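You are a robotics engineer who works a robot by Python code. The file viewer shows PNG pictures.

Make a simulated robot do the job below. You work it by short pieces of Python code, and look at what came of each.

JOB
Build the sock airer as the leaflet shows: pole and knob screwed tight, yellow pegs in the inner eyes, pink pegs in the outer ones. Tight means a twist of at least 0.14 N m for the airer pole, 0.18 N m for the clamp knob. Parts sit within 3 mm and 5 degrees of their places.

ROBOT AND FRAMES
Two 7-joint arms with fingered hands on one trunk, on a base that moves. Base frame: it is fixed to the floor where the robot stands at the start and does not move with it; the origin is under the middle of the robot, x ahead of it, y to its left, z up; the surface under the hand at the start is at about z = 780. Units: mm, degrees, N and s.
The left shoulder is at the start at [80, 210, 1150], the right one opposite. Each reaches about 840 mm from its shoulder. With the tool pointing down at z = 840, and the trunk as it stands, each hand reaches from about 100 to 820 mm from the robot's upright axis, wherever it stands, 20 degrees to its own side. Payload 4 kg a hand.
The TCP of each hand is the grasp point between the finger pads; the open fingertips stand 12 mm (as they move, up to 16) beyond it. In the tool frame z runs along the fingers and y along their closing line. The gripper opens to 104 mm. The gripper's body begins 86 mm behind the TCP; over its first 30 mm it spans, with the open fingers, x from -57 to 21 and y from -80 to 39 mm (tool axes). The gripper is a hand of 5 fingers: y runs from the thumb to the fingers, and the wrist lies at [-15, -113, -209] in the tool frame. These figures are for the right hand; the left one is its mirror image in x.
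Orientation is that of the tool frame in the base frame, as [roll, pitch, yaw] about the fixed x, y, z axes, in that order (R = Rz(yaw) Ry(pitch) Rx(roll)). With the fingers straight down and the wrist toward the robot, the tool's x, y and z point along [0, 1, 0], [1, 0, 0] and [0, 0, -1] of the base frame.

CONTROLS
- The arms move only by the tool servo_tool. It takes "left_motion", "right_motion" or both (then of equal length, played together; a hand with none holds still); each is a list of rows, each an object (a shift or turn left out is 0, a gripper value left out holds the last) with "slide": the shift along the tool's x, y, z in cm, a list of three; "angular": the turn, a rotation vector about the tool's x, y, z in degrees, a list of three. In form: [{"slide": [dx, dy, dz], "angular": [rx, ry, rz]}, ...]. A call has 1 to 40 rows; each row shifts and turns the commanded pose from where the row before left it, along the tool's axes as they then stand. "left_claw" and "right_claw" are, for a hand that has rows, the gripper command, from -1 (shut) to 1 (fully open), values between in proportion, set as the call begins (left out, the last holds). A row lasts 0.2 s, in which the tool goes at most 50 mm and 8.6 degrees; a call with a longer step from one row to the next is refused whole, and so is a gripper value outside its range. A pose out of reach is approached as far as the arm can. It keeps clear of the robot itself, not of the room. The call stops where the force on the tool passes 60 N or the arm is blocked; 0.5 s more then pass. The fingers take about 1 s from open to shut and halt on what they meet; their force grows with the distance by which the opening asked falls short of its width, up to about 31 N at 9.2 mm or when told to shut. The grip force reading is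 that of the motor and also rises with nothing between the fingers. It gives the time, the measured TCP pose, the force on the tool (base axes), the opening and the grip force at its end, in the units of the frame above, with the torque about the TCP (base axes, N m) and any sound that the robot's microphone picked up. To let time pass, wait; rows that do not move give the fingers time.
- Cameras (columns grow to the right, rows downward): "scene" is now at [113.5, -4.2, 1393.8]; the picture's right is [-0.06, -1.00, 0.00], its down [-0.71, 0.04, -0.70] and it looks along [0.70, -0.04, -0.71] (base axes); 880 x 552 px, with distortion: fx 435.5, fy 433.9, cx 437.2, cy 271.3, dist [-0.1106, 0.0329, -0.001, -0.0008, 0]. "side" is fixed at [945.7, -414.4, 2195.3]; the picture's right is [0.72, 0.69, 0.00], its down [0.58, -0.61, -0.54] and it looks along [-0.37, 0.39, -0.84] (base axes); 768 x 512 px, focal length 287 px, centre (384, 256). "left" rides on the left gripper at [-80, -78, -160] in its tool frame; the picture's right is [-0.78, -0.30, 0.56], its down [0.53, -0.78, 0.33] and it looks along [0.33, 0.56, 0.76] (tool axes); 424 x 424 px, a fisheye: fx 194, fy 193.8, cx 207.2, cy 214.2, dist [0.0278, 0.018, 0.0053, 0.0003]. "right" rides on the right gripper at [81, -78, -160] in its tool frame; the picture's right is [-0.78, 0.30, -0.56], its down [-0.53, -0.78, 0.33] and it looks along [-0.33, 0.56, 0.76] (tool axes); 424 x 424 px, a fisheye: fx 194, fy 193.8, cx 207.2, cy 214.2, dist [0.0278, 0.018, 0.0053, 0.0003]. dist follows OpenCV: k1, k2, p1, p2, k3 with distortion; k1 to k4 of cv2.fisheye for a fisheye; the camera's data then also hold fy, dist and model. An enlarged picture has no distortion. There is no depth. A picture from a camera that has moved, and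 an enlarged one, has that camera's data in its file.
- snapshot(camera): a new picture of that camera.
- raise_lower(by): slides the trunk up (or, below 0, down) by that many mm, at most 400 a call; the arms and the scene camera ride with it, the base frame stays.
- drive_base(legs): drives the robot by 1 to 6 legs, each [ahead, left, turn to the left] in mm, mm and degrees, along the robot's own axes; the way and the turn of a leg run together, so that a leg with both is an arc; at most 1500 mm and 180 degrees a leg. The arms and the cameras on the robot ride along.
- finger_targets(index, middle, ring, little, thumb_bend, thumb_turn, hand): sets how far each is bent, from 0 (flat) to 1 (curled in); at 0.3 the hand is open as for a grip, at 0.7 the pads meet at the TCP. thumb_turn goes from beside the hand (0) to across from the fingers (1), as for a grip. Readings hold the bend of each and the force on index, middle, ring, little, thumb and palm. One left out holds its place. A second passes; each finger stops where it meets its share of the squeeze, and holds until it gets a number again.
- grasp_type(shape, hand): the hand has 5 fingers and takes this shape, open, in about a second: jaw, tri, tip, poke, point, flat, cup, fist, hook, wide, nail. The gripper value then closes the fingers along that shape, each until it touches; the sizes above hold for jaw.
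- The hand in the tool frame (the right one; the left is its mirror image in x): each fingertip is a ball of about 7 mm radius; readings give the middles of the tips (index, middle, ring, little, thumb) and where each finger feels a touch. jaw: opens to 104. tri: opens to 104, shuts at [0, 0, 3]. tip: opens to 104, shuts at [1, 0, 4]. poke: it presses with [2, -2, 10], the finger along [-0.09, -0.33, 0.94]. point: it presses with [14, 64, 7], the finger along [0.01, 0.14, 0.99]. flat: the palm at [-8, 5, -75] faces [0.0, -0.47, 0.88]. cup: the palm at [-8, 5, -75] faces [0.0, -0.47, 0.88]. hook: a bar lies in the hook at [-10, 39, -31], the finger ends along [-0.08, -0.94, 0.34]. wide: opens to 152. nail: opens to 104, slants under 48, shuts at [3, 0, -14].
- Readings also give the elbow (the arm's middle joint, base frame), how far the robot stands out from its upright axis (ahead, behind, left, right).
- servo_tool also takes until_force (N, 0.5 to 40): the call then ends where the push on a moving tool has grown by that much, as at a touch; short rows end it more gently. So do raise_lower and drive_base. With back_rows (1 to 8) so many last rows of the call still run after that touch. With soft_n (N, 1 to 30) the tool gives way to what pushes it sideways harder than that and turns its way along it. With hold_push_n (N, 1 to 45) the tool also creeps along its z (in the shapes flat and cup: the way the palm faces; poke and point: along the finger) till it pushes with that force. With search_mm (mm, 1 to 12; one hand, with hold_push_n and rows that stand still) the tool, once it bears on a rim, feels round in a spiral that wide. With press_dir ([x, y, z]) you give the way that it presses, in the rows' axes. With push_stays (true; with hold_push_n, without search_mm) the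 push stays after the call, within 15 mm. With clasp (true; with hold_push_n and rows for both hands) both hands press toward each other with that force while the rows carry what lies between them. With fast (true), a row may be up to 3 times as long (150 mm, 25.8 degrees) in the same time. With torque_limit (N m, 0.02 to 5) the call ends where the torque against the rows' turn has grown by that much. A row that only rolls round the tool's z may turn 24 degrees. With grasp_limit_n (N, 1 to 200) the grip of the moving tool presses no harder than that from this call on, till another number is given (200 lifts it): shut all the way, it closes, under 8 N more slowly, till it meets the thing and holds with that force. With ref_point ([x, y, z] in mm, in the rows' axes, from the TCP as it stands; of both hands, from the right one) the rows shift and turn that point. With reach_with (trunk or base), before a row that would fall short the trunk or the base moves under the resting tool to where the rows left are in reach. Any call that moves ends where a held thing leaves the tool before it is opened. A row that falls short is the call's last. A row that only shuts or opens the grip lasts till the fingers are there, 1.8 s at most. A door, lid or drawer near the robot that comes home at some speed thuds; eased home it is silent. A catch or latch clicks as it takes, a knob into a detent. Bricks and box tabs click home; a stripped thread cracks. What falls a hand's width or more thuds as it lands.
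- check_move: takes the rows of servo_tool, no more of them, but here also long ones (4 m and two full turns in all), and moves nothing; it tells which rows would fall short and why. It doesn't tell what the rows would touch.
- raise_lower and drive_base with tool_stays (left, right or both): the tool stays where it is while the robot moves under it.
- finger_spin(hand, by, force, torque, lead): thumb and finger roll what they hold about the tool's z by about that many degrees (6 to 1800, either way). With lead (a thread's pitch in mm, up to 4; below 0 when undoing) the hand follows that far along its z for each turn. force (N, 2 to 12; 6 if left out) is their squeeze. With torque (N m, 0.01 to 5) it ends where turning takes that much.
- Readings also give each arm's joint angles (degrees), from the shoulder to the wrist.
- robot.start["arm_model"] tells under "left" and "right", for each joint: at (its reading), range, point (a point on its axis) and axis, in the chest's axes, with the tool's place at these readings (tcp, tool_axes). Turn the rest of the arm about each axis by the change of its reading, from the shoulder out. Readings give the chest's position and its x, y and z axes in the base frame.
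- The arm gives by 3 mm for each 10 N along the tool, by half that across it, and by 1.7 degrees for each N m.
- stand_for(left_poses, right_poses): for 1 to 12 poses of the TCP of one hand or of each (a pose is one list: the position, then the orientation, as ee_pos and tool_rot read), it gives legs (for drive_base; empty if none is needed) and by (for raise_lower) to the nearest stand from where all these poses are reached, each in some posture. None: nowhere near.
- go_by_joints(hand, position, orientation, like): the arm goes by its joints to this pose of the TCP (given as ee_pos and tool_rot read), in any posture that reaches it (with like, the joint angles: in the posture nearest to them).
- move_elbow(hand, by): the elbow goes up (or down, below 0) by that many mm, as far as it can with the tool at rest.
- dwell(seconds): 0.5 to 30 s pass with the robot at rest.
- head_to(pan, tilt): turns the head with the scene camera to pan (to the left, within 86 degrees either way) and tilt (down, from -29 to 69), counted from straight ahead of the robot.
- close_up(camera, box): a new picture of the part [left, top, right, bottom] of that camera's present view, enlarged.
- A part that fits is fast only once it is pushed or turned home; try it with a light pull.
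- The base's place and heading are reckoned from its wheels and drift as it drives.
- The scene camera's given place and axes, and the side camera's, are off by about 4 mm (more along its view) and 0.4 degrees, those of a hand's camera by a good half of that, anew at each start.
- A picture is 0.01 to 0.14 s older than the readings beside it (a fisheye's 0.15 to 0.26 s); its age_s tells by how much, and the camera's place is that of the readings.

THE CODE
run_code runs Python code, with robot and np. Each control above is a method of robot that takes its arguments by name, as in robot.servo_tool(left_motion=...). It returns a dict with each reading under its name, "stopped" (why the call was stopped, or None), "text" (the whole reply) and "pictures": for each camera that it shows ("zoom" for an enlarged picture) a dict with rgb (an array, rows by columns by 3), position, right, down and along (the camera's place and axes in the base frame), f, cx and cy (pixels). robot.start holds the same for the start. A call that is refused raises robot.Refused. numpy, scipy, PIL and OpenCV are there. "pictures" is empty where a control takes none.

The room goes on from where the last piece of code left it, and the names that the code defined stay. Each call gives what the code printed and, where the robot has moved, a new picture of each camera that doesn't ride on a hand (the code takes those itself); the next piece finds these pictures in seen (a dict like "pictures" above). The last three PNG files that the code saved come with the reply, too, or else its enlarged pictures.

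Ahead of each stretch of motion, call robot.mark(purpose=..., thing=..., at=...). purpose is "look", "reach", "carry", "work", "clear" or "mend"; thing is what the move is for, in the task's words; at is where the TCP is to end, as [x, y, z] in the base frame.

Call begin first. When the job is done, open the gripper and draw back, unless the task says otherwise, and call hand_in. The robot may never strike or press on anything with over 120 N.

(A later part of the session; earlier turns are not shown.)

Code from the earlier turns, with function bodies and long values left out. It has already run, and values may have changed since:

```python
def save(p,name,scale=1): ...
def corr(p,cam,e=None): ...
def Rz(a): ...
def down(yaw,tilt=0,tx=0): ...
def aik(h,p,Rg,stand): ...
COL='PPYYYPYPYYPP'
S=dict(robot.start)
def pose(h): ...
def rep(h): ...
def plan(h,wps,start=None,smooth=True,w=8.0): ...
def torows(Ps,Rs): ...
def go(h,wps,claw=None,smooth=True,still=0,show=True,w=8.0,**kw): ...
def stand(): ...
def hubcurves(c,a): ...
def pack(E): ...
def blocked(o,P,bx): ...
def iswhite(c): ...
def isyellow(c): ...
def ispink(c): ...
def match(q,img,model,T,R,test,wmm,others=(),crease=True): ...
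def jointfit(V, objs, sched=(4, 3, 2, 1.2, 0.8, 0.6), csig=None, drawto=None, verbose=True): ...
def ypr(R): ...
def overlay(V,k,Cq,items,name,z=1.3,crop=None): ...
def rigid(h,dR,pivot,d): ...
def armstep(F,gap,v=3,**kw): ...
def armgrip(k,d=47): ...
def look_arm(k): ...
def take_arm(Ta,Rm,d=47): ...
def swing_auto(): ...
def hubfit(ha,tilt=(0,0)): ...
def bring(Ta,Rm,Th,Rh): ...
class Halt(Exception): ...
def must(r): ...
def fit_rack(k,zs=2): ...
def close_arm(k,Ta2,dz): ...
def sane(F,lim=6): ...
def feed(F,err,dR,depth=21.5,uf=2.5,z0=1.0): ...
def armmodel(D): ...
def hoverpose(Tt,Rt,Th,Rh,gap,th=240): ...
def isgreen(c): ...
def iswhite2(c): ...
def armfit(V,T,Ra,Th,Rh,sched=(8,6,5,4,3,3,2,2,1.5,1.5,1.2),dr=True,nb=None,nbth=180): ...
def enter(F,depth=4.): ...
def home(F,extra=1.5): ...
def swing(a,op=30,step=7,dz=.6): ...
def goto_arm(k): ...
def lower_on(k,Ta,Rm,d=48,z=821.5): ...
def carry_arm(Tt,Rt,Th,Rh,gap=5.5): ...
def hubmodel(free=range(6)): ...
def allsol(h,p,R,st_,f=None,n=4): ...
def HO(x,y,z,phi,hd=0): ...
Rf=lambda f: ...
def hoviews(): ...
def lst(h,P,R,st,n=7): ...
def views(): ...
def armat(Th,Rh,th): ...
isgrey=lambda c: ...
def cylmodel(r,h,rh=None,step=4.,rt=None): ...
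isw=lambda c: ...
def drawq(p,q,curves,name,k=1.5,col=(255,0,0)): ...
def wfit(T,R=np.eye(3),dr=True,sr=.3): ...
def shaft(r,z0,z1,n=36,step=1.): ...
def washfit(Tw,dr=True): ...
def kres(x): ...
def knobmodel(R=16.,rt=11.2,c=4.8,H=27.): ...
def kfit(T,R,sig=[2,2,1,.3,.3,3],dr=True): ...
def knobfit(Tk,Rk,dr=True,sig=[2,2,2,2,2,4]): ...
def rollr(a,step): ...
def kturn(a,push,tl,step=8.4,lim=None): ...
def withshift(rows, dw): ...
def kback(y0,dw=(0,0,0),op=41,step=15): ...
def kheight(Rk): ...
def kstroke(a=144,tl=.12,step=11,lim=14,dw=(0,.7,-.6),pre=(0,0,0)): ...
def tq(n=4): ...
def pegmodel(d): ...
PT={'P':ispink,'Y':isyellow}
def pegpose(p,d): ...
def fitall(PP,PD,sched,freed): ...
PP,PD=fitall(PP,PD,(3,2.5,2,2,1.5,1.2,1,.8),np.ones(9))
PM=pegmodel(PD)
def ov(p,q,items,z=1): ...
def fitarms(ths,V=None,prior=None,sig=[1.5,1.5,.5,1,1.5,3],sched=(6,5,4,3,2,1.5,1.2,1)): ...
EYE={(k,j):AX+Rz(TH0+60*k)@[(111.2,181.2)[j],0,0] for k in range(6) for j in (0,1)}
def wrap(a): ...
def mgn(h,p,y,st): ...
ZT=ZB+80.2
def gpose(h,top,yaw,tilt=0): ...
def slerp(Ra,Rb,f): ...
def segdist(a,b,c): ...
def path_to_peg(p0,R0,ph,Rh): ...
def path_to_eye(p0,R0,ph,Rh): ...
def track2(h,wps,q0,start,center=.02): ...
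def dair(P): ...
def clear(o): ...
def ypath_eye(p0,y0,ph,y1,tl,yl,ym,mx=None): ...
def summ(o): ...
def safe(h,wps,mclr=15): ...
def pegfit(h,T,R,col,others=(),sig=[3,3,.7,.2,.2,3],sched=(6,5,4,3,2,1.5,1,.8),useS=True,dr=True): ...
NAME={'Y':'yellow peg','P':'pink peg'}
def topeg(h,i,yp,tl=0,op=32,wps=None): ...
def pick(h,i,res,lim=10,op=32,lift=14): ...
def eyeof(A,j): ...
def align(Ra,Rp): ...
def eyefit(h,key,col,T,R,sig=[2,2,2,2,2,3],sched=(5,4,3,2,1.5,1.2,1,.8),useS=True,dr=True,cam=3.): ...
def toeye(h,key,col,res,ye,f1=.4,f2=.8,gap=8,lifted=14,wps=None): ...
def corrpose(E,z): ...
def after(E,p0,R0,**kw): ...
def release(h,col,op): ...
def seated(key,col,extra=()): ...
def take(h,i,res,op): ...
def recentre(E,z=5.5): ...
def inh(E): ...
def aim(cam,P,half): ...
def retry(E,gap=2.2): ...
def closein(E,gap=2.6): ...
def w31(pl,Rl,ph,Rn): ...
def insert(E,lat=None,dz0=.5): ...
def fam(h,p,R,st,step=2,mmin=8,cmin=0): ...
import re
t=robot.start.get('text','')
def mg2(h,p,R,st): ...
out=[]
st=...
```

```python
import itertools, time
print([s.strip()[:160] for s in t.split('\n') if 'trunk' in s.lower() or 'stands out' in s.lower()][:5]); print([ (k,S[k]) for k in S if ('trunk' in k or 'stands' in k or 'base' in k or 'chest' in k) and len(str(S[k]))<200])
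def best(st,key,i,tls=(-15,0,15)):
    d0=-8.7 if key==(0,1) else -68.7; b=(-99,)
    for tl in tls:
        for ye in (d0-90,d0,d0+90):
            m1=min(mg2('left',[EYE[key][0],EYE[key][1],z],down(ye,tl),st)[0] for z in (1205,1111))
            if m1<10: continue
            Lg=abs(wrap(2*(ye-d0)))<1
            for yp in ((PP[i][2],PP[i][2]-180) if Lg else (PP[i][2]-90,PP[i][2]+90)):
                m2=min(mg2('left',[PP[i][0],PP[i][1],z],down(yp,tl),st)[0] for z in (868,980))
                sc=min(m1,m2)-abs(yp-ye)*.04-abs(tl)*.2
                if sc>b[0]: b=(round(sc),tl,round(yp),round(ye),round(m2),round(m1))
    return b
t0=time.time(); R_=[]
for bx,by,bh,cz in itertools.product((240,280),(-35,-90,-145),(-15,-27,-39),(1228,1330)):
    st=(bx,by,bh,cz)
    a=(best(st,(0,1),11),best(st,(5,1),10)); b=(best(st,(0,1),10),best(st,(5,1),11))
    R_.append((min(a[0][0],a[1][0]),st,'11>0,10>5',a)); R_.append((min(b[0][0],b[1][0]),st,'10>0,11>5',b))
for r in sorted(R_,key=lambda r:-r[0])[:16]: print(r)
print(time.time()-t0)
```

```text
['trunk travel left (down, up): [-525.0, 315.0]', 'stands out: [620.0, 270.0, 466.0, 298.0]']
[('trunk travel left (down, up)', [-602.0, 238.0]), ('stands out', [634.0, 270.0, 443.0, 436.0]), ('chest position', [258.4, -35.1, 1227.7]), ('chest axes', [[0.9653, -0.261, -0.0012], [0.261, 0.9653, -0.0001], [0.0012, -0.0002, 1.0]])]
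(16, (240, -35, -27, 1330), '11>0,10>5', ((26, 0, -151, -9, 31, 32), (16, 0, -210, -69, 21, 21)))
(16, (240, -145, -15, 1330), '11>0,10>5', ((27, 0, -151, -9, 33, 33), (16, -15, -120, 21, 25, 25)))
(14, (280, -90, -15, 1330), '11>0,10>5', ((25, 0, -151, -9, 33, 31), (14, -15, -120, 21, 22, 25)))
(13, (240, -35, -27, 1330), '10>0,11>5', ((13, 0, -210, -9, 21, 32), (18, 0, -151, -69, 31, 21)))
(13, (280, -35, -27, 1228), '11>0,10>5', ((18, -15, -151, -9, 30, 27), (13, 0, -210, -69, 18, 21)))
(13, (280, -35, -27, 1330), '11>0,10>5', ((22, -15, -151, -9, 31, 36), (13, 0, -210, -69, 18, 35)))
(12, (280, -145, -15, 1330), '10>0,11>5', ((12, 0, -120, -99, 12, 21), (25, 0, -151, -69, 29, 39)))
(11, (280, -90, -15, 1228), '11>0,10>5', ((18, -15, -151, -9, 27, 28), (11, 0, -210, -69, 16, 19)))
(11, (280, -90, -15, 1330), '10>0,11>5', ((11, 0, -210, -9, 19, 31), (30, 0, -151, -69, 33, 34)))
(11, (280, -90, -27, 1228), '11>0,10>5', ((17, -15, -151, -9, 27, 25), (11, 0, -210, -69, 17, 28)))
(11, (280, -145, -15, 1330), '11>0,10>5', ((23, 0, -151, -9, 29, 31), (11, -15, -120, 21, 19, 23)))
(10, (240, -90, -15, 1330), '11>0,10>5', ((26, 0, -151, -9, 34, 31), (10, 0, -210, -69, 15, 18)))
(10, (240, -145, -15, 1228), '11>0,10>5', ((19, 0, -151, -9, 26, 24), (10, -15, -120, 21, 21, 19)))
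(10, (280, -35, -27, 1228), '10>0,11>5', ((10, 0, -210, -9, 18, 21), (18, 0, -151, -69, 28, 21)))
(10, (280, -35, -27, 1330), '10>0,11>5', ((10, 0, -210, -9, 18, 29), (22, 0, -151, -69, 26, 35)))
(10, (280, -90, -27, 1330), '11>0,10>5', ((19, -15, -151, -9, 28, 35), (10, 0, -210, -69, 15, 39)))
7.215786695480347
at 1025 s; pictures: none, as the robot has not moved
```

```python
R_=[]
for bx,by,bh,cz in itertools.product((225,256),(-35,-90),(-15,-22,-29,-36),(1370,1430)):
    st=(bx,by,bh,cz)
    a=(best(st,(0,1),11),best(st,(5,1),10)); b=(best(st,(0,1),10),best(st,(5,1),11))
    R_.append((min(a[0][0],a[1][0]),st,'11>0,10>5',a)); R_.append((min(b[0][0],b[1][0]),st,'10>0,11>5',b))
for r in sorted(R_,key=lambda r:-r[0])[:10]: print(r)
for cz in (1370,1420):
    st=(256.3,-34.9,-15.1,cz); print('=====',cz)
    for h,p,y,tl in (('right',[605.6,40.8,868],29.1,0),('right',[790,-442,1111],-69,0),('right',[790,-442,1230],-69,0),('left',[587,151,868],-30.4,-15),('left',[903,-301,1200],-9,-15)):
        print(h,p,y,tl); fam(h,p,down(y,tl),st,step=4,mmin=12)
```

```text
-210, -9, 19, 34), (23, 0, -151, -69, 26, 34)))
(10, (225, -35, -29, 1370), '10>0,11>5', ((10, 0, -210, -9, 18, 36), (20, 0, -151, -69, 31, 23)))
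(10, (225, -35, -36, 1370), '11>0,10>5', ((22, -15, -151, -9, 31, 41), (10, 0, -210, -69, 16, 38)))
(10, (225, -90, -22, 1430), '11>0,10>5', ((27, 0, -151, -9, 33, 37), (10, -15, -120, 21, 21, 19)))
(10, (256, -35, -29, 1430), '11>0,10>5', ((22, -15, -151, -9, 31, 46), (10, 0, -210, -69, 15, 30)))
===== 1370
right [605.6, 40.8, 868] 29.1 0
   [-22, 72, -134, 78, 22, -44, 110] m 13 E [566, -235, 1288] clr 17
   [-16, 64, -125, 78, 19, -48, 97] m 22 E [552, -272, 1247] clr 5
   [-10, 55, -115, 78, 15, -51, 84] m 32 E [526, -300, 1205] clr -9
   [-5, 46, -105, 78, 10, -53, 71] m 42 E [490, -315, 1163] clr -12
   [-3, 36, -95, 78, 5, -54, 59] m 52 E [446, -316, 1127] clr 10
   [-3, 26, -82, 78, 0, -55, 47] m 60 E [399, -304, 1097] clr 38
   [-12, 16, -62, 78, -5, -54, 34] m 61 E [351, -280, 1078] clr 60
   [-48, 10, -14, 78, -10, -53, 22] m 59 E [307, -245, 1070] clr 71
   [82, -13, -132, 78, -15, -50, 9] m 15 E [269, -202, 1073] clr 73
right [790, -442, 1111] -69 0
   [20, 110, -134, 70, 87, -64, 106] m 13 E [497, -428, 1483] clr 156
   [25, 102, -120, 70, 74, -73, 104] m 22 E [487, -460, 1442] clr 156
   [29, 94, -106, 70, 62, -81, 101] m 30 E [479, -480, 1394] clr 156
   [30, 85, -93, 70, 49, -89, 96] m 26 E [472, -485, 1342] clr 156
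   [30, 76, -80, 70, 36, -95, 89] m 20 E [468, -477, 1291] clr 138
   [27, 67, -66, 70, 22, -99, 81] m 16 E [468, -454, 1243] clr 104
   [21, 59, -50, 70, 7, -102, 72] m 13 E [470, -420, 1204] clr 68
   [13, 53, -32, 70, -8, -102, 63] m 13 E [475, -376, 1175] clr 31
   [2, 50, -12, 70, -23, -99, 54] m 16 E [482, -326, 1159] clr 5
   [-10, 49, 9, 70, -37, -95, 46] m 20 E [491, -275, 1158] clr -6
   [-21, 52, 29, 70, -50, -88, 39] m 27 E [502, -225, 1171] clr 3
   [-30, 58, 47, 70, -63, -81, 34] m 34 E [512, -181, 1198] clr 29
   [-36, 65, 63, 70, -75, -72, 30] m 43 E [523, -146, 1236] clr 67
   [-39, 74, 77, 70, -88, -63, 29] m 50 E [532, -123, 1282] clr 113
   [-40, 83, 91, 70, -101, -54, 30] m 41 E [539, -114, 1334] clr 156
   [-39, 92, 104, 70, -117, -45, 34] m 32 E [544, -119, 1386] clr 156
   [-36, 101, 117, 70, -136, -38, 42] m 23 E [545, -139, 1434] clr 156
right [790, -442, 1230] -69 0
   [29, 110, -105, 69, 78, -85, 94] m 14 E [465, -466, 1478] clr 275
   [30, 102, -91, 69, 64, -94, 91] m 21 E [469, -481, 1429] clr 267
   [29, 92, -78, 69, 50, -102, 86] m 13 E [477, -483, 1377] clr 230
   [-23, 69, 32, 69, -60, -96, 29] m 19 E [547, -212, 1244] clr 70
   [-30, 75, 48, 69, -74, -88, 26] m 27 E [550, -170, 1276] clr 102
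   [-35, 82, 62, 69, -87, -79, 24] m 36 E [549, -139, 1318] clr 145
   [-39, 91, 75, 69, -100, -70, 25] m 33 E [545, -121, 1366] clr 194
   [-40, 99, 89, 69, -115, -61, 28] m 25 E [538, -116, 1418] clr 241
   [-39, 109, 102, 69, -131, -54, 33] m 15 E [528, -125, 1468] clr 271
left [587, 151, 868] -30.4 -15
left [903, -301, 1200] -9 -15
   [-41, 106, 132, 39, -132, -40, 23] m 15 E [535, -95, 1466] clr 234
   [-44, 102, 116, 39, -114, -45, 18] m 22 E [523, -111, 1440] clr 234
   [-45, 97, 101, 39, -98, -50, 16] m 27 E [517, -121, 1409] clr 234
   [-46, 92, 85, 39, -82, -55, 16] m 32 E [516, -124, 1376] clr 207
   [-44, 86, 70, 39, -68, -60, 18] m 37 E [522, -120, 1343] clr 175
   [-42, 82, 55, 39, -54, -65, 21] m 37 E [533, -109, 1314] clr 146
   [-38, 78, 39, 39, -41, -69, 25] m 37 E [549, -93, 1290] clr 123
   [-34, 75, 23, 39, -27, -72, 29] m 37 E [569, -72, 1273] clr 108
   [-28, 74, 6, 39, -14, -74, 35] m 37 E [591, -48, 1265] clr 102
   [-23, 74, -10, 39, 0, -74, 40] m 37 E [612, -23, 1266] clr 108
   [-17, 76, -27, 39, 13, -74, 46] m 37 E [633, 1, 1276] clr 124
   [-13, 79, -43, 39, 27, -72, 51] m 37 E [650, 23, 1295] clr 148
   [-9, 83, -58, 39, 40, -69, 56] m 37 E [663, 40, 1320] clr 177
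   [-7, 88, -74, 39, 54, -65, 59] m 36 E [671, 51, 1350] clr 204
   [-7, 93, -89, 39, 68, -60, 62] m 31 E [673, 56, 1383] clr 226
   [-7, 98, -104, 39, 82, -55, 64] m 26 E [668, 53, 1416] clr 234
   [-9, 103, -119, 39, 97, -50, 64] m 21 E [658, 44, 1446] clr 234
===== 1420
right [605.6, 40.8, 868] 29.1 0
   [-24, 63, -134, 68, 17, -41, 110] m 13 E [550, -230, 1296] clr 24
   [-17, 56, -124, 68, 13, -43, 97] m 23 E [534, -264, 1262] clr 14
   [-12, 48, -114, 68, 9, -45, 85] m 33 E [506, -289, 1226] clr 6
   [-8, 40, -103, 68, 5, -46, 72] m 44 E [470, -302, 1192] clr 9
   [-6, 31, -92, 68, 0, -46, 60] m 55 E [428, -303, 1162] clr 25
   [-8, 22, -77, 68, -5, -46, 47] m 66 E [383, -291, 1139] clr 47
   [-20, 14, -52, 68, -9, -45, 35] m 66 E [340, -268, 1125] clr 64
   [-59, 10, 0, 68, -13, -43, 22] m 48 E [301, -235, 1120] clr 73
   [-95, 63, 134, 68, -11, -23, -91] m 12 E [312, 14, 1296] clr 73
right [790, -442, 1111] -69 0
   [20, 102, -133, 68, 79, -63, 110] m 14 E [508, -436, 1492] clr 156
   [25, 94, -119, 68, 67, -71, 107] m 28 E [494, -464, 1451] clr 156
   [28, 86, -106, 68, 55, -79, 102] m 36 E [481, -479, 1404] clr 156
   [30, 77, -93, 68, 42, -86, 96] m 29 E [470, -479, 1354] clr 156
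   [29, 69, -79, 68, 29, -91, 89] m 24 E [462, -466, 1305] clr 147
   [26, 60, -65, 68, 16, -94, 81] m 21 E [458, -440, 1261] clr 117
   [20, 53, -48, 68, 1, -96, 72] m 19 E [457, -403, 1226] clr 87
   [11, 47, -29, 68, -13, -95, 63] m 20 E [460, -359, 1202] clr 56
   [-1, 44, -7, 68, -27, -92, 55] m 23 E [466, -309, 1190] clr 36
   [-13, 45, 15, 68, -40, -87, 47] m 28 E [476, -259, 1193] clr 32
   [-24, 49, 36, 68, -52, -81, 41] m 34 E [488, -212, 1209] clr 44
   [-32, 55, 54, 68, -65, -73, 36] m 42 E [501, -172, 1238] clr 71
   [-37, 63, 70, 68, -77, -65, 33] m 50 E [515, -141, 1277] clr 109
   [-39, 72, 84, 68, -90, -56, 32] m 52 E [528, -123, 1323] clr 153
   [-39, 81, 97, 68, -104, -47, 33] m 43 E [540, -119, 1372] clr 156
   [-37, 89, 111, 68, -121, -39, 38] m 35 E [549, -129, 1422] clr 156
   [-33, 97, 124, 68, -142, -32, 49] m 22 E [554, -152, 1467] clr 156
right [790, -442, 1230] -69 0
   [26, 112, -119, 71, 83, -75, 99] m 12 E [474, -451, 1539] clr 275
   [29, 103, -105, 71, 71, -84, 97] m 21 E [471, -475, 1493] clr 275
   [31, 94, -91, 71, 58, -92, 93] m 23 E [472, -486, 1441] clr 275
   [30, 85, -78, 71, 44, -100, 87] m 15 E [475, -483, 1388] clr 241
   [-12, 58, 12, 71, -41, -101, 39] m 14 E [521, -268, 1242] clr 68
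   [-22, 61, 30, 71, -55, -94, 33] m 21 E [529, -218, 1259] clr 85
   [-30, 67, 47, 71, -68, -86, 29] m 29 E [535, -175, 1289] clr 115
   [-36, 75, 62, 71, -81, -77, 26] m 38 E [540, -141, 1329] clr 157
   [-39, 83, 76, 71, -94, -67, 26] m 41 E [541, -120, 1378] clr 206
   [-40, 92, 89, 71, -108, -58, 28] m 32 E [540, -113, 1430] clr 259
   [-39, 102, 102, 71, -124, -50, 33] m 22 E [537, -120, 1483] clr 275
   [-36, 110, 116, 71, -143, -43, 41] m 14 E [531, -141, 1531] clr 275
left [587, 151, 868] -30.4 -15
left [903, -301, 1200] -9 -15
   [-40, 102, 134, 39, -131, -35, 22] m 13 E [541, -100, 1493] clr 234
   [-43, 97, 118, 39, -112, -39, 17] m 27 E [527, -114, 1466] clr 234
   [-45, 92, 103, 39, -96, -45, 15] m 32 E [518, -122, 1435] clr 234
   [-46, 87, 88, 39, -81, -50, 16] m 37 E [515, -124, 1402] clr 233
   [-45, 82, 72, 39, -67, -55, 17] m 37 E [519, -118, 1369] clr 201
   [-42, 77, 57, 39, -54, -60, 21] m 37 E [528, -106, 1339] clr 172
   [-39, 73, 41, 39, -40, -64, 25] m 37 E [542, -88, 1315] clr 149
   [-34, 70, 24, 39, -27, -67, 30] m 37 E [561, -66, 1298] clr 134
   [-29, 68, 7, 39, -14, -69, 35] m 37 E [582, -42, 1290] clr 129
   [-23, 69, -10, 39, -1, -69, 41] m 37 E [604, -17, 1290] clr 134
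   [-17, 70, -27, 39, 12, -69, 46] m 37 E [625, 7, 1300] clr 149
   [-13, 73, -43, 39, 25, -67, 52] m 37 E [644, 28, 1319] clr 172
   [-9, 77, -59, 39, 38, -64, 57] m 37 E [659, 43, 1344] clr 199
   [-7, 82, -75, 39, 51, -61, 61] m 37 E [669, 53, 1374] clr 220
   [-6, 88, -90, 39, 64, -56, 65] m 36 E [673, 56, 1407] clr 234
   [-7, 93, -105, 39, 78, -51, 67] m 31 E [671, 52, 1440] clr 234
   [-9, 98, -120, 39, 93, -46, 67] m 26 E [663, 42, 1470] clr 234
at 1025 s; pictures: none, as the robot has not moved
```

```python
for bx,bh,cz in itertools.product((226,241,256),(-24,-27,-30),(1310,1350)):
    st=(bx,-35+(256-bx)*.4,bh,cz)
    print(st,[[round(mg2('left',[*P[:2],z],down(y,tl),st)[0]) for z in zs] for P,y,zs,tl in ((EYE[(0,1)],-9,(1205,1111),0),(EYE[(5,1)],-69,(1225,1111),0),(PP[10],-210,(868,980),0),(PP[10],-210,(868,980),-10),(PP[10],-210,(868,980),10),(EYE[(5,1)],-69,(1225,1111),10))])
print('P11 now'); fam('left',[605.6,40.8,868],down(-151),stand(),step=2,mmin=10)
print('P10 new'); fam('left',[587,151,868],down(-210),(241,-29,-27,1330),step=2,mmin=5)
```

```text
(226, -23.0, -24, 1310) [[16, 23], [-99, -99], [23, 25], [21, 23], [11, 16], [-99, 10]]
(226, -23.0, -24, 1350) [[20, 23], [-99, -99], [21, 25], [22, 23], [9, 15], [1, 9]]
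(226, -23.0, -27, 1310) [[24, 30], [-99, 11], [22, 26], [20, 24], [11, 16], [8, 20]]
(226, -23.0, -27, 1350) [[28, 30], [3, 10], [21, 24], [21, 22], [9, 15], [15, 20]]
(226, -23.0, -30, 1310) [[31, 36], [9, 21], [21, 25], [20, 23], [11, 15], [19, 28]]
(226, -23.0, -30, 1350) [[34, 36], [16, 21], [20, 23], [20, 21], [8, 14], [24, 27]]
(241, -29.0, -24, 1310) [[26, 32], [-99, 13], [22, 25], [21, 24], [12, 17], [10, 21]]
(241, -29.0, -24, 1350) [[30, 32], [7, 13], [22, 23], [20, 22], [10, 16], [17, 21]]
(241, -29.0, -27, 1310) [[31, 38], [12, 23], [22, 25], [20, 23], [12, 17], [20, 29]]
(241, -29.0, -27, 1350) [[34, 37], [18, 22], [21, 24], [19, 22], [10, 16], [25, 28]]
(241, -29.0, -30, 1310) [[30, 37], [21, 30], [21, 25], [19, 24], [11, 16], [28, 35]]
(241, -29.0, -30, 1350) [[33, 41], [26, 30], [21, 24], [19, 22], [9, 15], [32, 35]]
(256, -35.0, -24, 1310) [[30, 38], [14, 24], [22, 26], [20, 24], [13, 17], [21, 30]]
(256, -35.0, -24, 1350) [[33, 39], [20, 24], [20, 24], [19, 22], [11, 17], [26, 30]]
(256, -35.0, -27, 1310) [[29, 37], [23, 31], [21, 25], [19, 24], [13, 17], [29, 36]]
(256, -35.0, -27, 1350) [[33, 41], [28, 31], [20, 23], [18, 21], [11, 16], [33, 36]]
(256, -35.0, -30, 1310) [[28, 36], [30, 37], [20, 24], [18, 22], [12, 17], [35, 41]]
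(256, -35.0, -30, 1350) [[32, 40], [34, 37], [19, 22], [17, 20], [10, 15], [38, 41]]
P11 now
   [60, 48, -87, 98, 85, -103, -94] m 12 E [532, 317, 1023] clr 105
   [60, 54, -92, 98, 91, -97, -94] m 18 E [547, 332, 1049] clr 105
   [59, 60, -97, 98, 96, -91, -95] m 24 E [562, 343, 1077] clr 105
   [58, 66, -102, 98, 101, -85, -95] m 30 E [576, 349, 1107] clr 105
   [57, 72, -107, 98, 106, -79, -97] m 36 E [591, 351, 1137] clr 105
   [55, 77, -111, 98, 112, -73, -99] m 36 E [604, 348, 1167] clr 105
   [52, 83, -116, 98, 118, -68, -102] m 31 E [617, 341, 1198] clr 105
   [49, 88, -121, 98, 125, -63, -105] m 26 E [628, 330, 1227] clr 105
   [46, 93, -126, 98, 132, -58, -110] m 21 E [638, 314, 1255] clr 105
   [42, 98, -132, 98, 141, -54, -115] m 15 E [646, 294, 1281] clr 105
P10 new
   [-20, 81, 142, 96, -119, -52, 124] m 5 E [600, -106, 1299] clr 54
   [-25, 78, 137, 96, -112, -57, 120] m 10 E [578, -119, 1278] clr 45
   [-29, 73, 133, 96, -106, -63, 118] m 14 E [556, -128, 1256] clr 38
   [-33, 69, 129, 96, -100, -69, 117] m 18 E [533, -132, 1232] clr 33
   [-37, 64, 125, 96, -94, -74, 116] m 22 E [511, -132, 1208] clr 30
   [-41, 59, 121, 96, -89, -80, 116] m 26 E [489, -127, 1183] clr 32
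   [-44, 54, 118, 96, -83, -86, 116] m 29 E [468, -118, 1160] clr 40
   [-48, 49, 115, 96, -78, -92, 117] m 23 E [449, -105, 1137] clr 54
   [-51, 43, 112, 96, -73, -98, 119] m 17 E [432, -87, 1115] clr 68
   [-54, 38, 109, 96, -67, -103, 121] m 12 E [416, -66, 1095] clr 81
   [-57, 32, 106, 96, -61, -109, 124] m 6 E [403, -42, 1077] clr 92
   [83, 52, -117, 96, 63, -107, -154] m 8 E [528, 332, 1150] clr 107
   [79, 57, -120, 96, 69, -101, -151] m 14 E [551, 336, 1174] clr 107
   [75, 62, -123, 96, 75, -96, -149] m 19 E [573, 336, 1198] clr 107
   [72, 67, -127, 96, 80, -90, -148] m 20 E [595, 331, 1222] clr 107
   [68, 72, -131, 96, 86, -84, -147] m 16 E [615, 322, 1246] clr 107
   [63, 76, -135, 96, 91, -78, -147] m 12 E [635, 309, 1269] clr 107
   [59, 80, -140, 96, 96, -72, -148] m 7 E [652, 291, 1291] clr 107
at 1025 s; pictures: none, as the robot has not moved
```

```python
for bh,cz in itertools.product((-33,-37,-41,-45),(1228,1280,1330)):
    st=(256.3,-34.9,bh,cz)
    print(st,[[round(mg2('left',[*P[:2],z],down(y,tl),st)[0]) for z in zs] for P,y,zs,tl in ((EYE[(0,1)],-99,(1205,1111),0),(PP[11],-151,(868,980),0),(EYE[(5,1)],-69,(1225,1111),0))])
print('P10 now'); fam('left',[587,151,868],down(-120.4),stand(),step=2,mmin=5)
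print('P11 new'); fam('left',[605.6,40.8,868],down(-151),(256.3,-34.9,-39,1300),step=2,mmin=10)
p=robot.close_up(camera='side',box=[230,200,450,400])['pictures']['zoom']; save(p,'a.png',1.4)
print(S['robot x, y, heading'], seen['scene']['position'], seen['scene']['along'])
```

```text
(256.3, -34.9, -33, 1228) [[-99, 17], [25, 21], [22, 35]]
(256.3, -34.9, -33, 1280) [[9, 22], [23, 26], [32, 42]]
(256.3, -34.9, -33, 1330) [[18, 23], [22, 25], [37, 43]]
(256.3, -34.9, -37, 1228) [[8, 27], [21, 16], [26, 35]]
(256.3, -34.9, -37, 1280) [[21, 30], [18, 20], [32, 43]]
(256.3, -34.9, -37, 1330) [[28, 31], [17, 21], [36, 48]]
(256.3, -34.9, -41, 1228) [[20, 31], [16, 11], [26, 35]]
(256.3, -34.9, -41, 1280) [[27, 37], [15, 15], [32, 43]]
(256.3, -34.9, -41, 1330) [[32, 38], [13, 16], [37, 48]]
(256.3, -34.9, -45, 1228) [[22, 32], [12, 5], [26, 35]]
(256.3, -34.9, -45, 1280) [[28, 37], [8, 12], [31, 43]]
(256.3, -34.9, -45, 1330) [[33, 42], [7, 12], [37, 48]]
P10 now
   [0, 105, 142, 108, -107, -72, 164] m 5 E [662, 60, 1318] clr 182
   [-5, 100, 136, 108, -102, -78, 163] m 9 E [659, 34, 1295] clr 152
   [-9, 96, 131, 108, -97, -84, 162] m 10 E [653, 10, 1269] clr 119
   [-13, 91, 126, 108, -92, -91, 161] m 11 E [644, -11, 1241] clr 86
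   [-17, 85, 121, 108, -87, -97, 161] m 11 E [634, -27, 1212] clr 55
   [-20, 80, 117, 108, -82, -104, 162] m 10 E [621, -39, 1181] clr 26
   [-23, 74, 113, 108, -77, -110, 163] m 5 E [606, -46, 1149] clr 5
   [100, 43, -94, 108, 82, -104, -92] m 7 E [388, 355, 1009] clr 268
   [99, 50, -98, 108, 87, -98, -91] m 8 E [393, 379, 1035] clr 268
   [98, 56, -102, 108, 91, -92, -91] m 9 E [402, 399, 1062] clr 268
   [96, 62, -105, 108, 96, -85, -91] m 11 E [413, 415, 1092] clr 268
   [94, 69, -109, 108, 101, -79, -92] m 13 E [425, 427, 1123] clr 268
   [91, 75, -113, 108, 106, -72, -94] m 16 E [440, 435, 1154] clr 268
   [89, 80, -117, 108, 111, -66, -96] m 18 E [457, 437, 1186] clr 268
   [85, 86, -122, 108, 118, -60, -99] m 22 E [474, 435, 1216] clr 268
   [82, 91, -126, 108, 124, -55, -103] m 21 E [493, 429, 1246] clr 268
   [78, 96, -131, 108, 132, -50, -108] m 16 E [512, 417, 1273] clr 268
   [73, 101, -137, 108, 141, -45, -115] m 10 E [532, 402, 1298] clr 268
P11 new
   [-6, 81, 135, 103, -90, -80, 150] m 12 E [649, -143, 1265] clr 23
   [-11, 76, 131, 103, -85, -86, 150] m 16 E [628, -156, 1240] clr 11
   [-15, 71, 127, 103, -80, -93, 151] m 20 E [607, -163, 1215] clr 1
   [-19, 66, 123, 103, -75, -99, 152] m 16 E [585, -166, 1188] clr -13
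   [-22, 61, 120, 103, -69, -105, 154] m 10 E [562, -164, 1162] clr -22
   [95, 71, -127, 103, 101, -67, -108] m 12 E [599, 326, 1214] clr 105
   [90, 76, -131, 103, 106, -61, -110] m 16 E [621, 319, 1240] clr 105
   [86, 81, -135, 103, 113, -55, -112] m 12 E [642, 307, 1264] clr 105
[254.9, -34.7, -15.1] [ 364.3  -68.3 1470.3] [ 0.7 -0.2 -0.7]
at 1025 s; pictures: a.png
```

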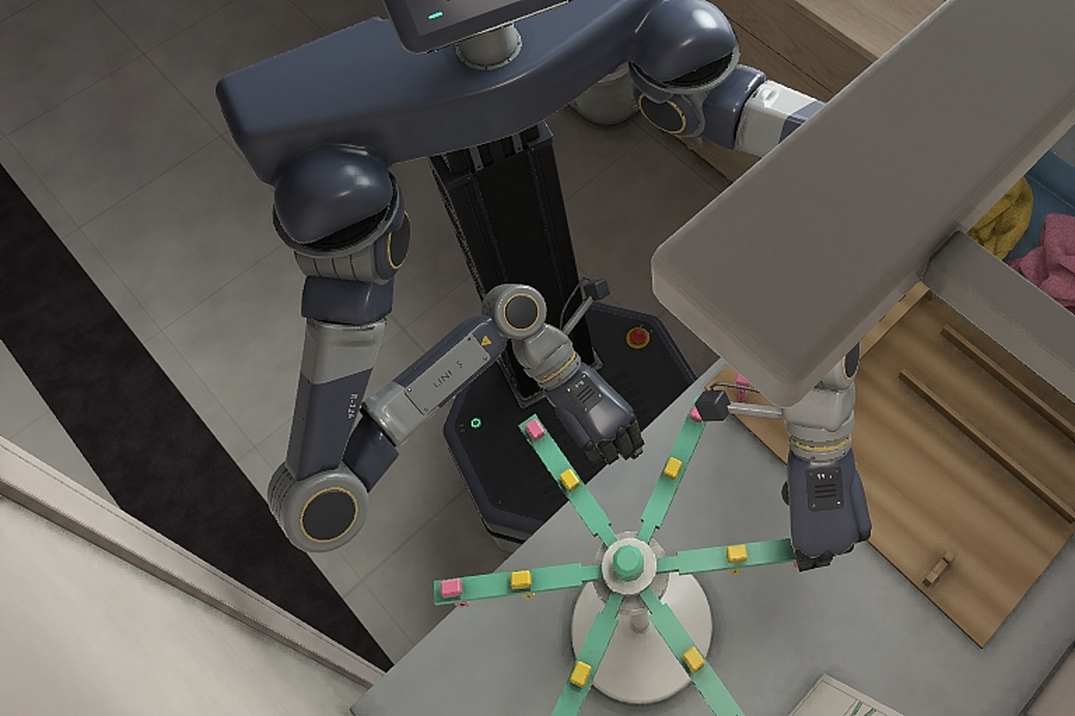

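```python
pl,Rl=pose('left'); g,Rg=gpose('left',[PP[10][0],PP[10][1],ZT],-120.4,0); ph=g+[0,0,27]; p0=pl+[0,0,26]
wl=[(p0+[-14,20,14],Rl,25),(np.array([725,35,1125.]),slerp(Rl,Rg,.55),45),(ph+[16,-14,78],Rg,45),(ph+[0,0,22],Rg,28),(ph,Rg,12)]
o=track2('left',wl,S['left_joint angles'],(p0,Rl)); print(summ(o))
pr,Rr=pose('right')
for tgt,y,tx in (([455,-205,870],-5,-15),([450,-230,850],-10,-15),([470,-220,830],-10,-10),([440,-260,830],-15,-15)):
    wr=[(np.array(tgt,float),down(y,0,tx),20)]; o=track2('right',wr,S['right_joint angles'],(pr,Rr)); E=o[-1][3]; W=o[-1][4]
    B=np.array([256.3,-34.9,0]); f=lambda P:(B+Rz(-20)@(P-B)+[0,0,90]).round()
    print(summ(o),'W',W.round(),'after turn E',f(E),'W',f(W),'tcp',f(np.array(tgt,float)),'cam',f(o[-1][6]), robot.check_move(right_motion=torows(*plan('right',wr)))['text'][:80])
```

```text
n21 m12 e0 clr147 q[94, 70, -105, 110, 103, -82, -90] elb[424, 428, 1127]
n10 m0 e211 clr73 q[34, 62, -147, 140, -34, -113, 126] elb[448, -473, 1100] W [ 337. -194. 1082.] after turn E [ 287. -512. 1190.] W [ 278. -212. 1172.] tcp [ 385. -263.  960.] cam [ 313. -140. 1094.] right hand would fall short: row 5, 6, 7, 8, 9 (row 5: joint 3 at its end (1 is 
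n11 m0 e772 clr73 q[71, 73, -147, 147, -112, -115, 128] elb[289, -551, 1155] W [ 349. -259. 1114.] after turn E [ 110. -531. 1245.] W [ 266. -277. 1204.] tcp [ 372. -284.  940.] cam [ 311. -156. 1074.] right hand would fall short: row 5, 6, 7, 8, 9, 10 (row 5: joint 3 at its end (1
n10 m0 e166 clr73 q[48, 60, -147, 132, -28, -96, 119] elb[392, -503, 1092] W [ 368. -206. 1049.] after turn E [ 224. -521. 1182.] W [ 302. -234. 1139.] tcp [ 394. -282.  920.] cam [ 344. -159. 1064.] right hand would fall short: row 5, 6, 7, 8, 9 (row 5: joint 3 at its end (1 is 
n13 m0 e815 clr73 q[107, 59, -147, 121, -145, -99, 90] elb[129, -478, 1085] W [ 378. -334.  997.] after turn E [ -14. -408. 1175.] W [ 269. -357. 1087.] tcp [ 352. -309.  920.] cam [ 303. -176. 1054.] right hand would fall short: row 5, 6, 7, 8, 9, 10, 11, 12 (row 5: joint 3 at it
at 1025 s; pictures: scene, side
```

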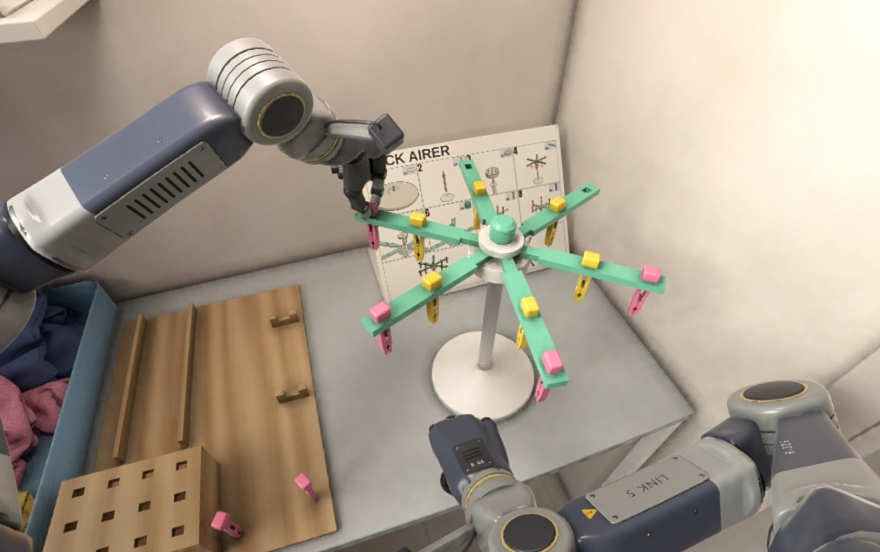

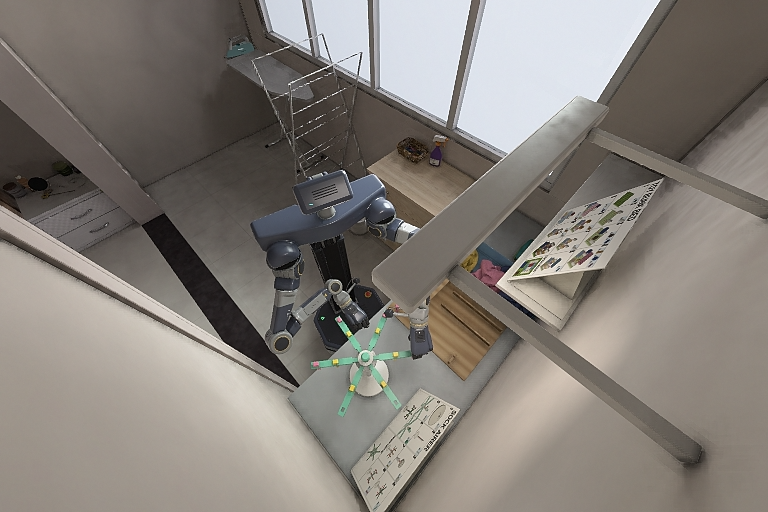

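```python
release('left',COL[0],25)
pl,Rl=pose('left'); g,Rg=gpose('left',[PP[10][0],PP[10][1],ZT],-120.4,0); ph=g+[0,0,27]
wl=[(pl+[-14,20,14],Rl,25),(np.array([725,35,1125.]),slerp(Rl,Rg,.55),45),(ph+[16,-14,78],Rg,45),(ph+[0,0,22],Rg,28),(ph,Rg,12)]
res=topeg('left',10,-120.4,tl=0,op=23,wps=wl)
_=seated((1,1),COL[0])
```

```text
sim n21 m12 e0 clr145 q[94, 70, -105, 110, 103, -82, -90] elb[424, 428, 1129]
left p [586.2, 147.2, 897.1] r [-179.8, -0.1, -30.2] F [0.6, -0.6, 0.2] T [0.0, -0.03, 0.0] open 26.0 g 0.0 q [97.0, 55.2, -96.1, 111.2, 92.5, -96.4, -86.8] cz 1227.0
elbow [405.2, 394.4, 1051.4] [[-0.7, 19.2, 4.1], [8.1, -4.2, -47.2], [24.6, -7.5, -54.5], [36.0, -8.1, -61.0], [0.6, -18.7, 3.3]]
fit [('p', 'L', 40, 0.06), ('p', 'S', 27, 0.03)]
cam {'L': array([-0.,  0., -0.]), 'S': array([ 1.6, -1.2,  0. ])}
peg [588.5 149.7 869.7] [ -0.    0.  -30.2] in hand [ 0.7 -3.2 27.4] tip [  0.5  -2.9 107.6]
seated (1, 1) [-0.1 -0.4  0.5] [ 0.1  0.  -2.6] eye moved [ 0.3 -0.6 -0.2]
at 1033 s; pictures: scene, side, a.png
```

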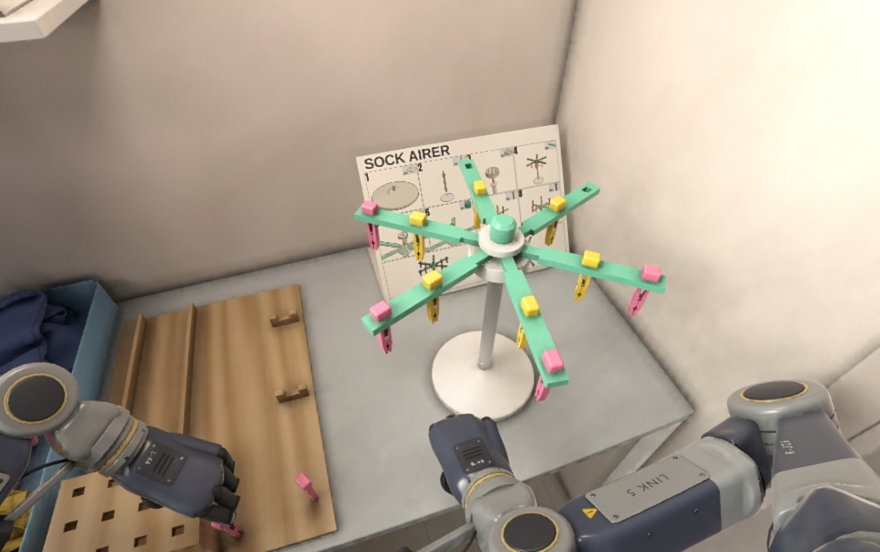

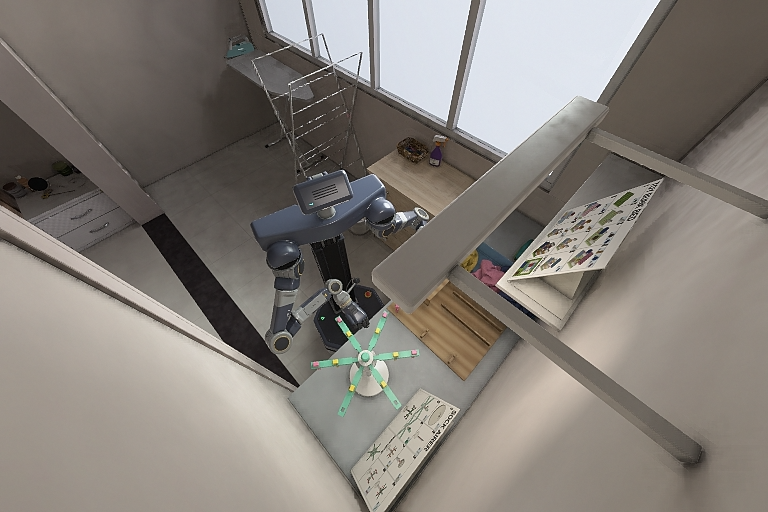

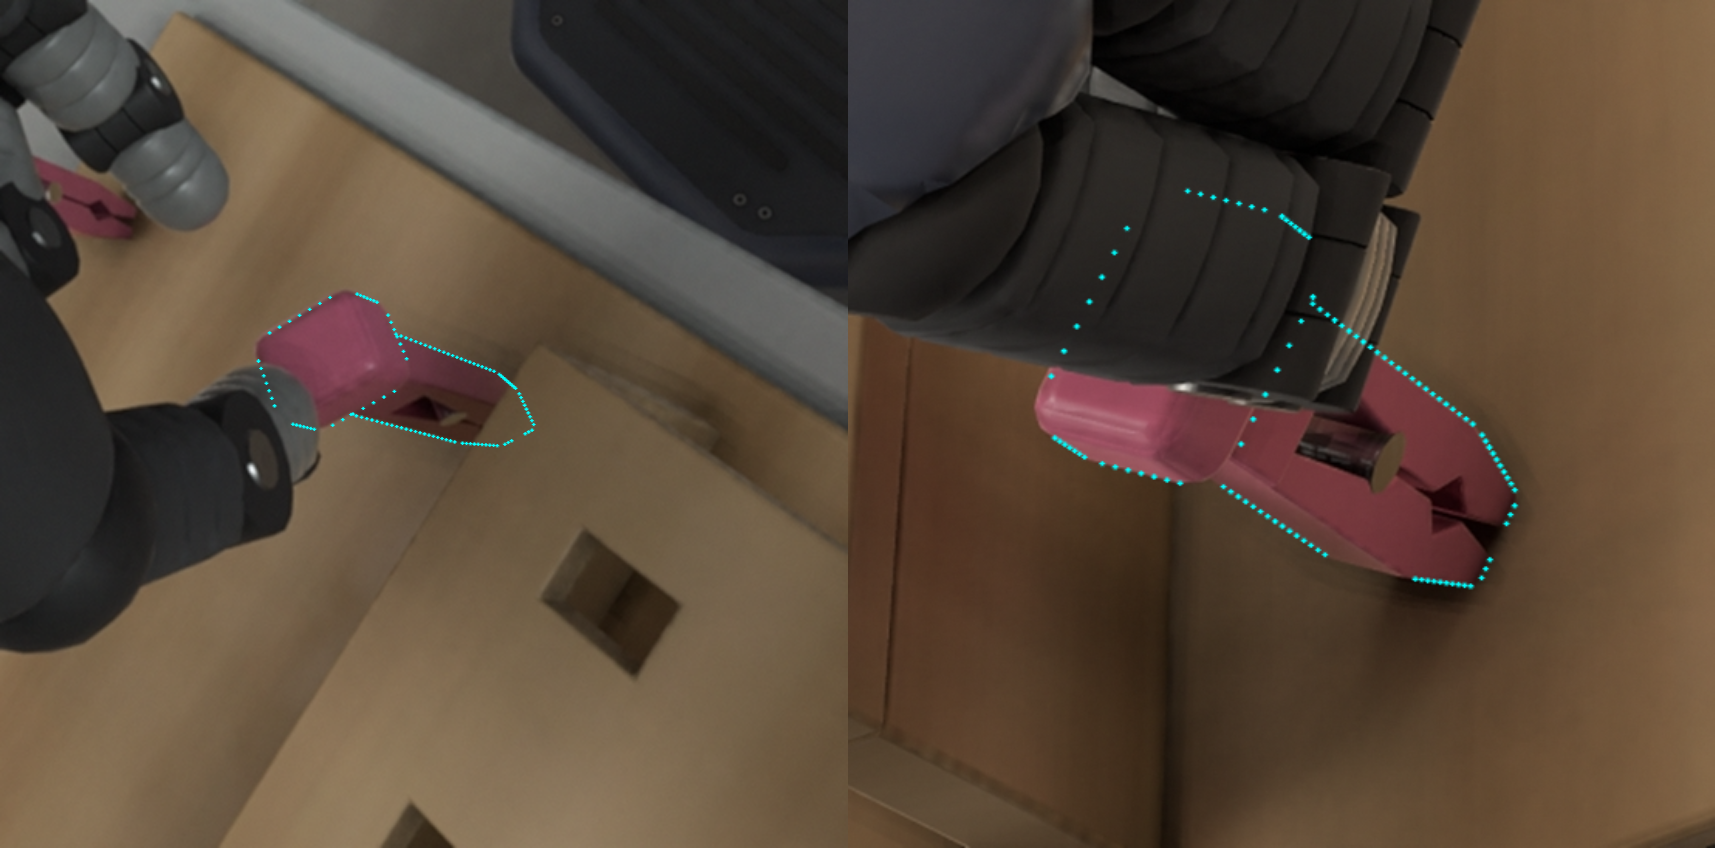

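```python
T_,R_p,ih=res; v=aim('left',pegpose(PP[10],PD)[0]+[0,0,-30],52); q=corr(v,'left')
def bp(q,uv,z):
    d=q['along']+q['right']*(uv[0]-q['cx'])/q['f']+q['down']*(uv[1]-q['cy'])/q['f']; return q['position']+d*(z-q['position'][2])/d[2]
a=bp(q,(270,174),863); b=bp(q,(110,422),863); print(a.round(1),b.round(1))
pl,Rl=pose('left'); th=T_+Rl@[0,-19.5,0]; u=(b-a)/np.linalg.norm(b-a); print('thumb',th.round(1),'dist to rack edge',abs(np.cross(u[:2],(th-a)[:2])).round(1))
```

```text
[568.4 177.6 863. ] [654.9 175.6 863. ]
thumb [598.3 166.6 869.8] dist to rack edge 10.3
at 1033 s; pictures: 2027_zoom.png
```

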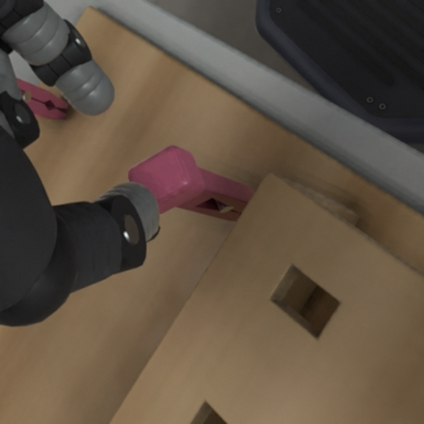

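```python
res=(T_+Rl@[0,.7,0],R_p,ih)
res2=take('left',10,res,23)
pl,Rl=pose('left'); print(S['left_joint angles'])
wl=[(pl+[0,0,32],Rl,14),(pl+[8,-4,108],Rl,30),(np.array([730,120,1130.]),Rz(36)@Rl,42)]
safe('left',wl)
robot.mark(purpose='carry',thing=NAME[COL[10]],at=[903,-301,1113])
must(go('left',wl,claw=-1)); print(S['left_elbow'],S['left_finger forces'])
```

```text
move [  1.9   0.8 -29.2] 0.0
grip 11.8 [8.4, 0.0, 0.0, 0.1, 8.4, 0.0] [[-0.7, 7.7, 4.6], None, None, None, [-0.6, -6.8, 3.5]]
fit [('p', 'L', 33, 0.06), ('p', 'S', 19, 0.11)]
cam {'L': array([-0.,  0., -0.]), 'S': array([ 1.8, -0.5,  0.4])}
peg [586.7 147.7 870. ] [  0.6  -2.  -30.6] in hand [-1.   0.8 -2.4] tip [ 1.7  0.2 77.8]
[98.2, 52.7, -100.1, 107.9, 88.6, -94.2, -90.7]
sim n14 m10 e0 clr263 q[72, 85, -61, 95, 114, -92, -40] elb[537, 407, 1192]
left p [731.7, 120.5, 1128.9] r [-180.0, 0.5, 5.9] F [-0.4, 1.2, -0.5] T [0.01, 0.0, 0.02] open 12.6 g 10.3 q [72.1, 85.1, -61.6, 95.2, 114.0, -91.7, -40.3] cz 1230.2
[535.8, 410.0, 1190.2] [8.8, 0.0, 0.0, 0.1, 8.8, 0.1]
at 1039 s; pictures: scene, side, a.png
```

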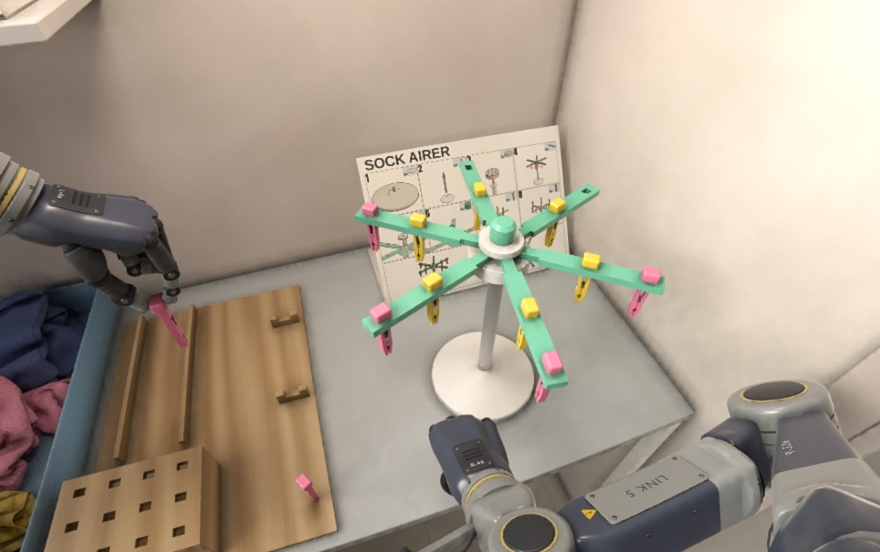

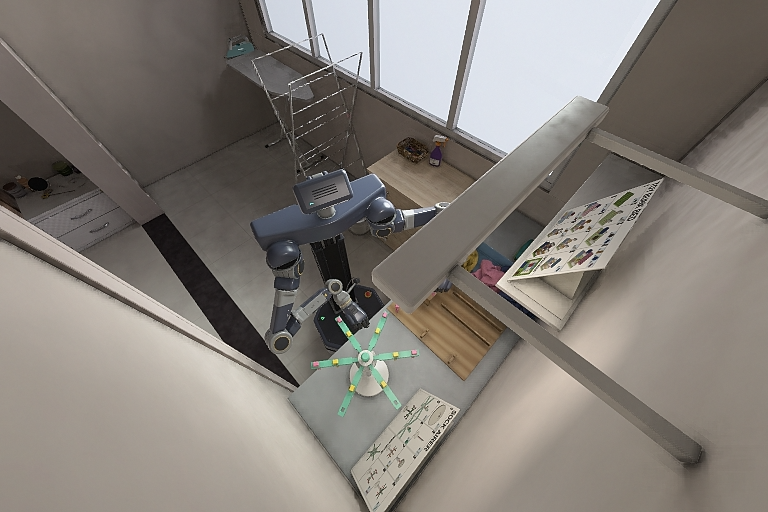

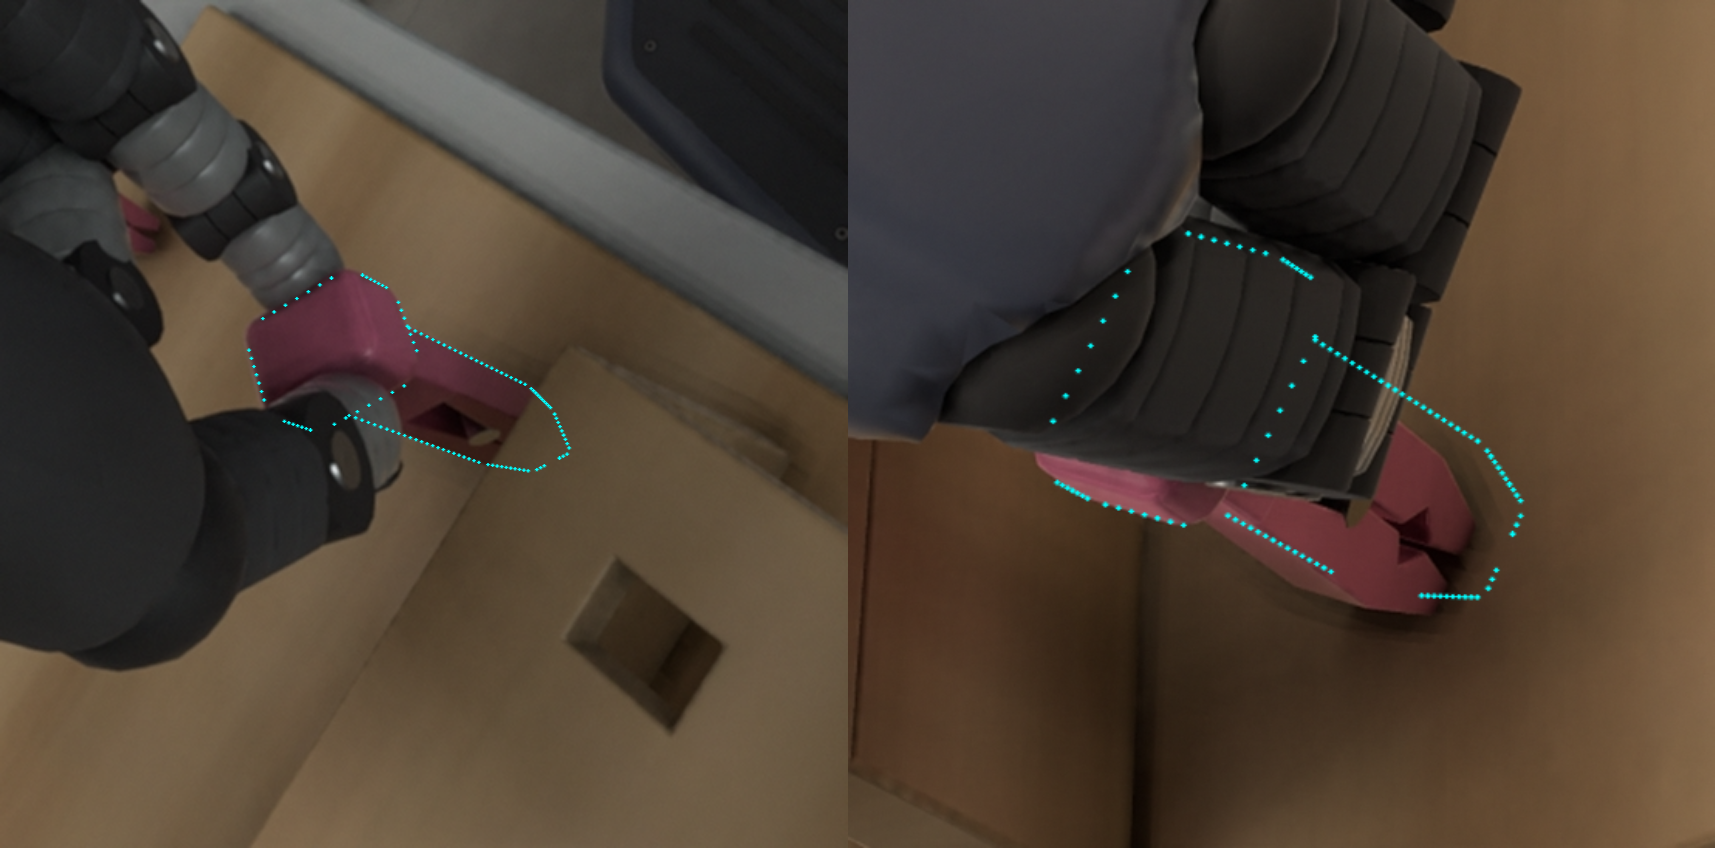

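```python
pl,Rl=pose('left')
Rg0=down(-120.4); Rt_=Rg0.T@Rz(PP[10][2])
res2=pegfit('left',pl+Rl@res2[2],Rl@Rt_,COL[10],sig=[2,2,2,4,4,4],sched=(8,6,5,4,3,2,1.5,1,.8))
print('in-hand rot',ypr((Rl@Rt_).T@res2[1]))
V=dict(S=aim('scene',pegpose(PP[11],PD)[0]+[0,0,-35],26)); O,Cq,cov=jointfit(V,dict(p=dict(model=PM,T=pegpose(PP[11],PD)[0],R=Rz(PP[11][2]),test=PT[COL[11]],sig=[3,3,.2,.2,.2,3],crease=False)),sched=(4,3,2,1.5,1,.8),csig={'S':.05}); print(O['p'][0].round(1),ypr(O['p'][1]))
```

```text
fit [('p', 'L', 69, 0.04), ('p', 'S', 85, 0.03)]
cam {'L': array([0., 0., 0.]), 'S': array([-1. , -1.3, -1.1])}
peg [ 731.   120.1 1132. ] [1.8 0.5 4.7] in hand [-0.8  0.4 -3.1] tip [-0.7 -2.2 77.1]
in-hand rot [ 1.8 -0.  -1.2]
fit [('p', 'S', 52, 0.07)]
cam {'S': array([-0.,  0., -0.])}
[605.7  40.7 869.6] [ 0. -0. 29.]
at 1039 s; pictures: a.png
```

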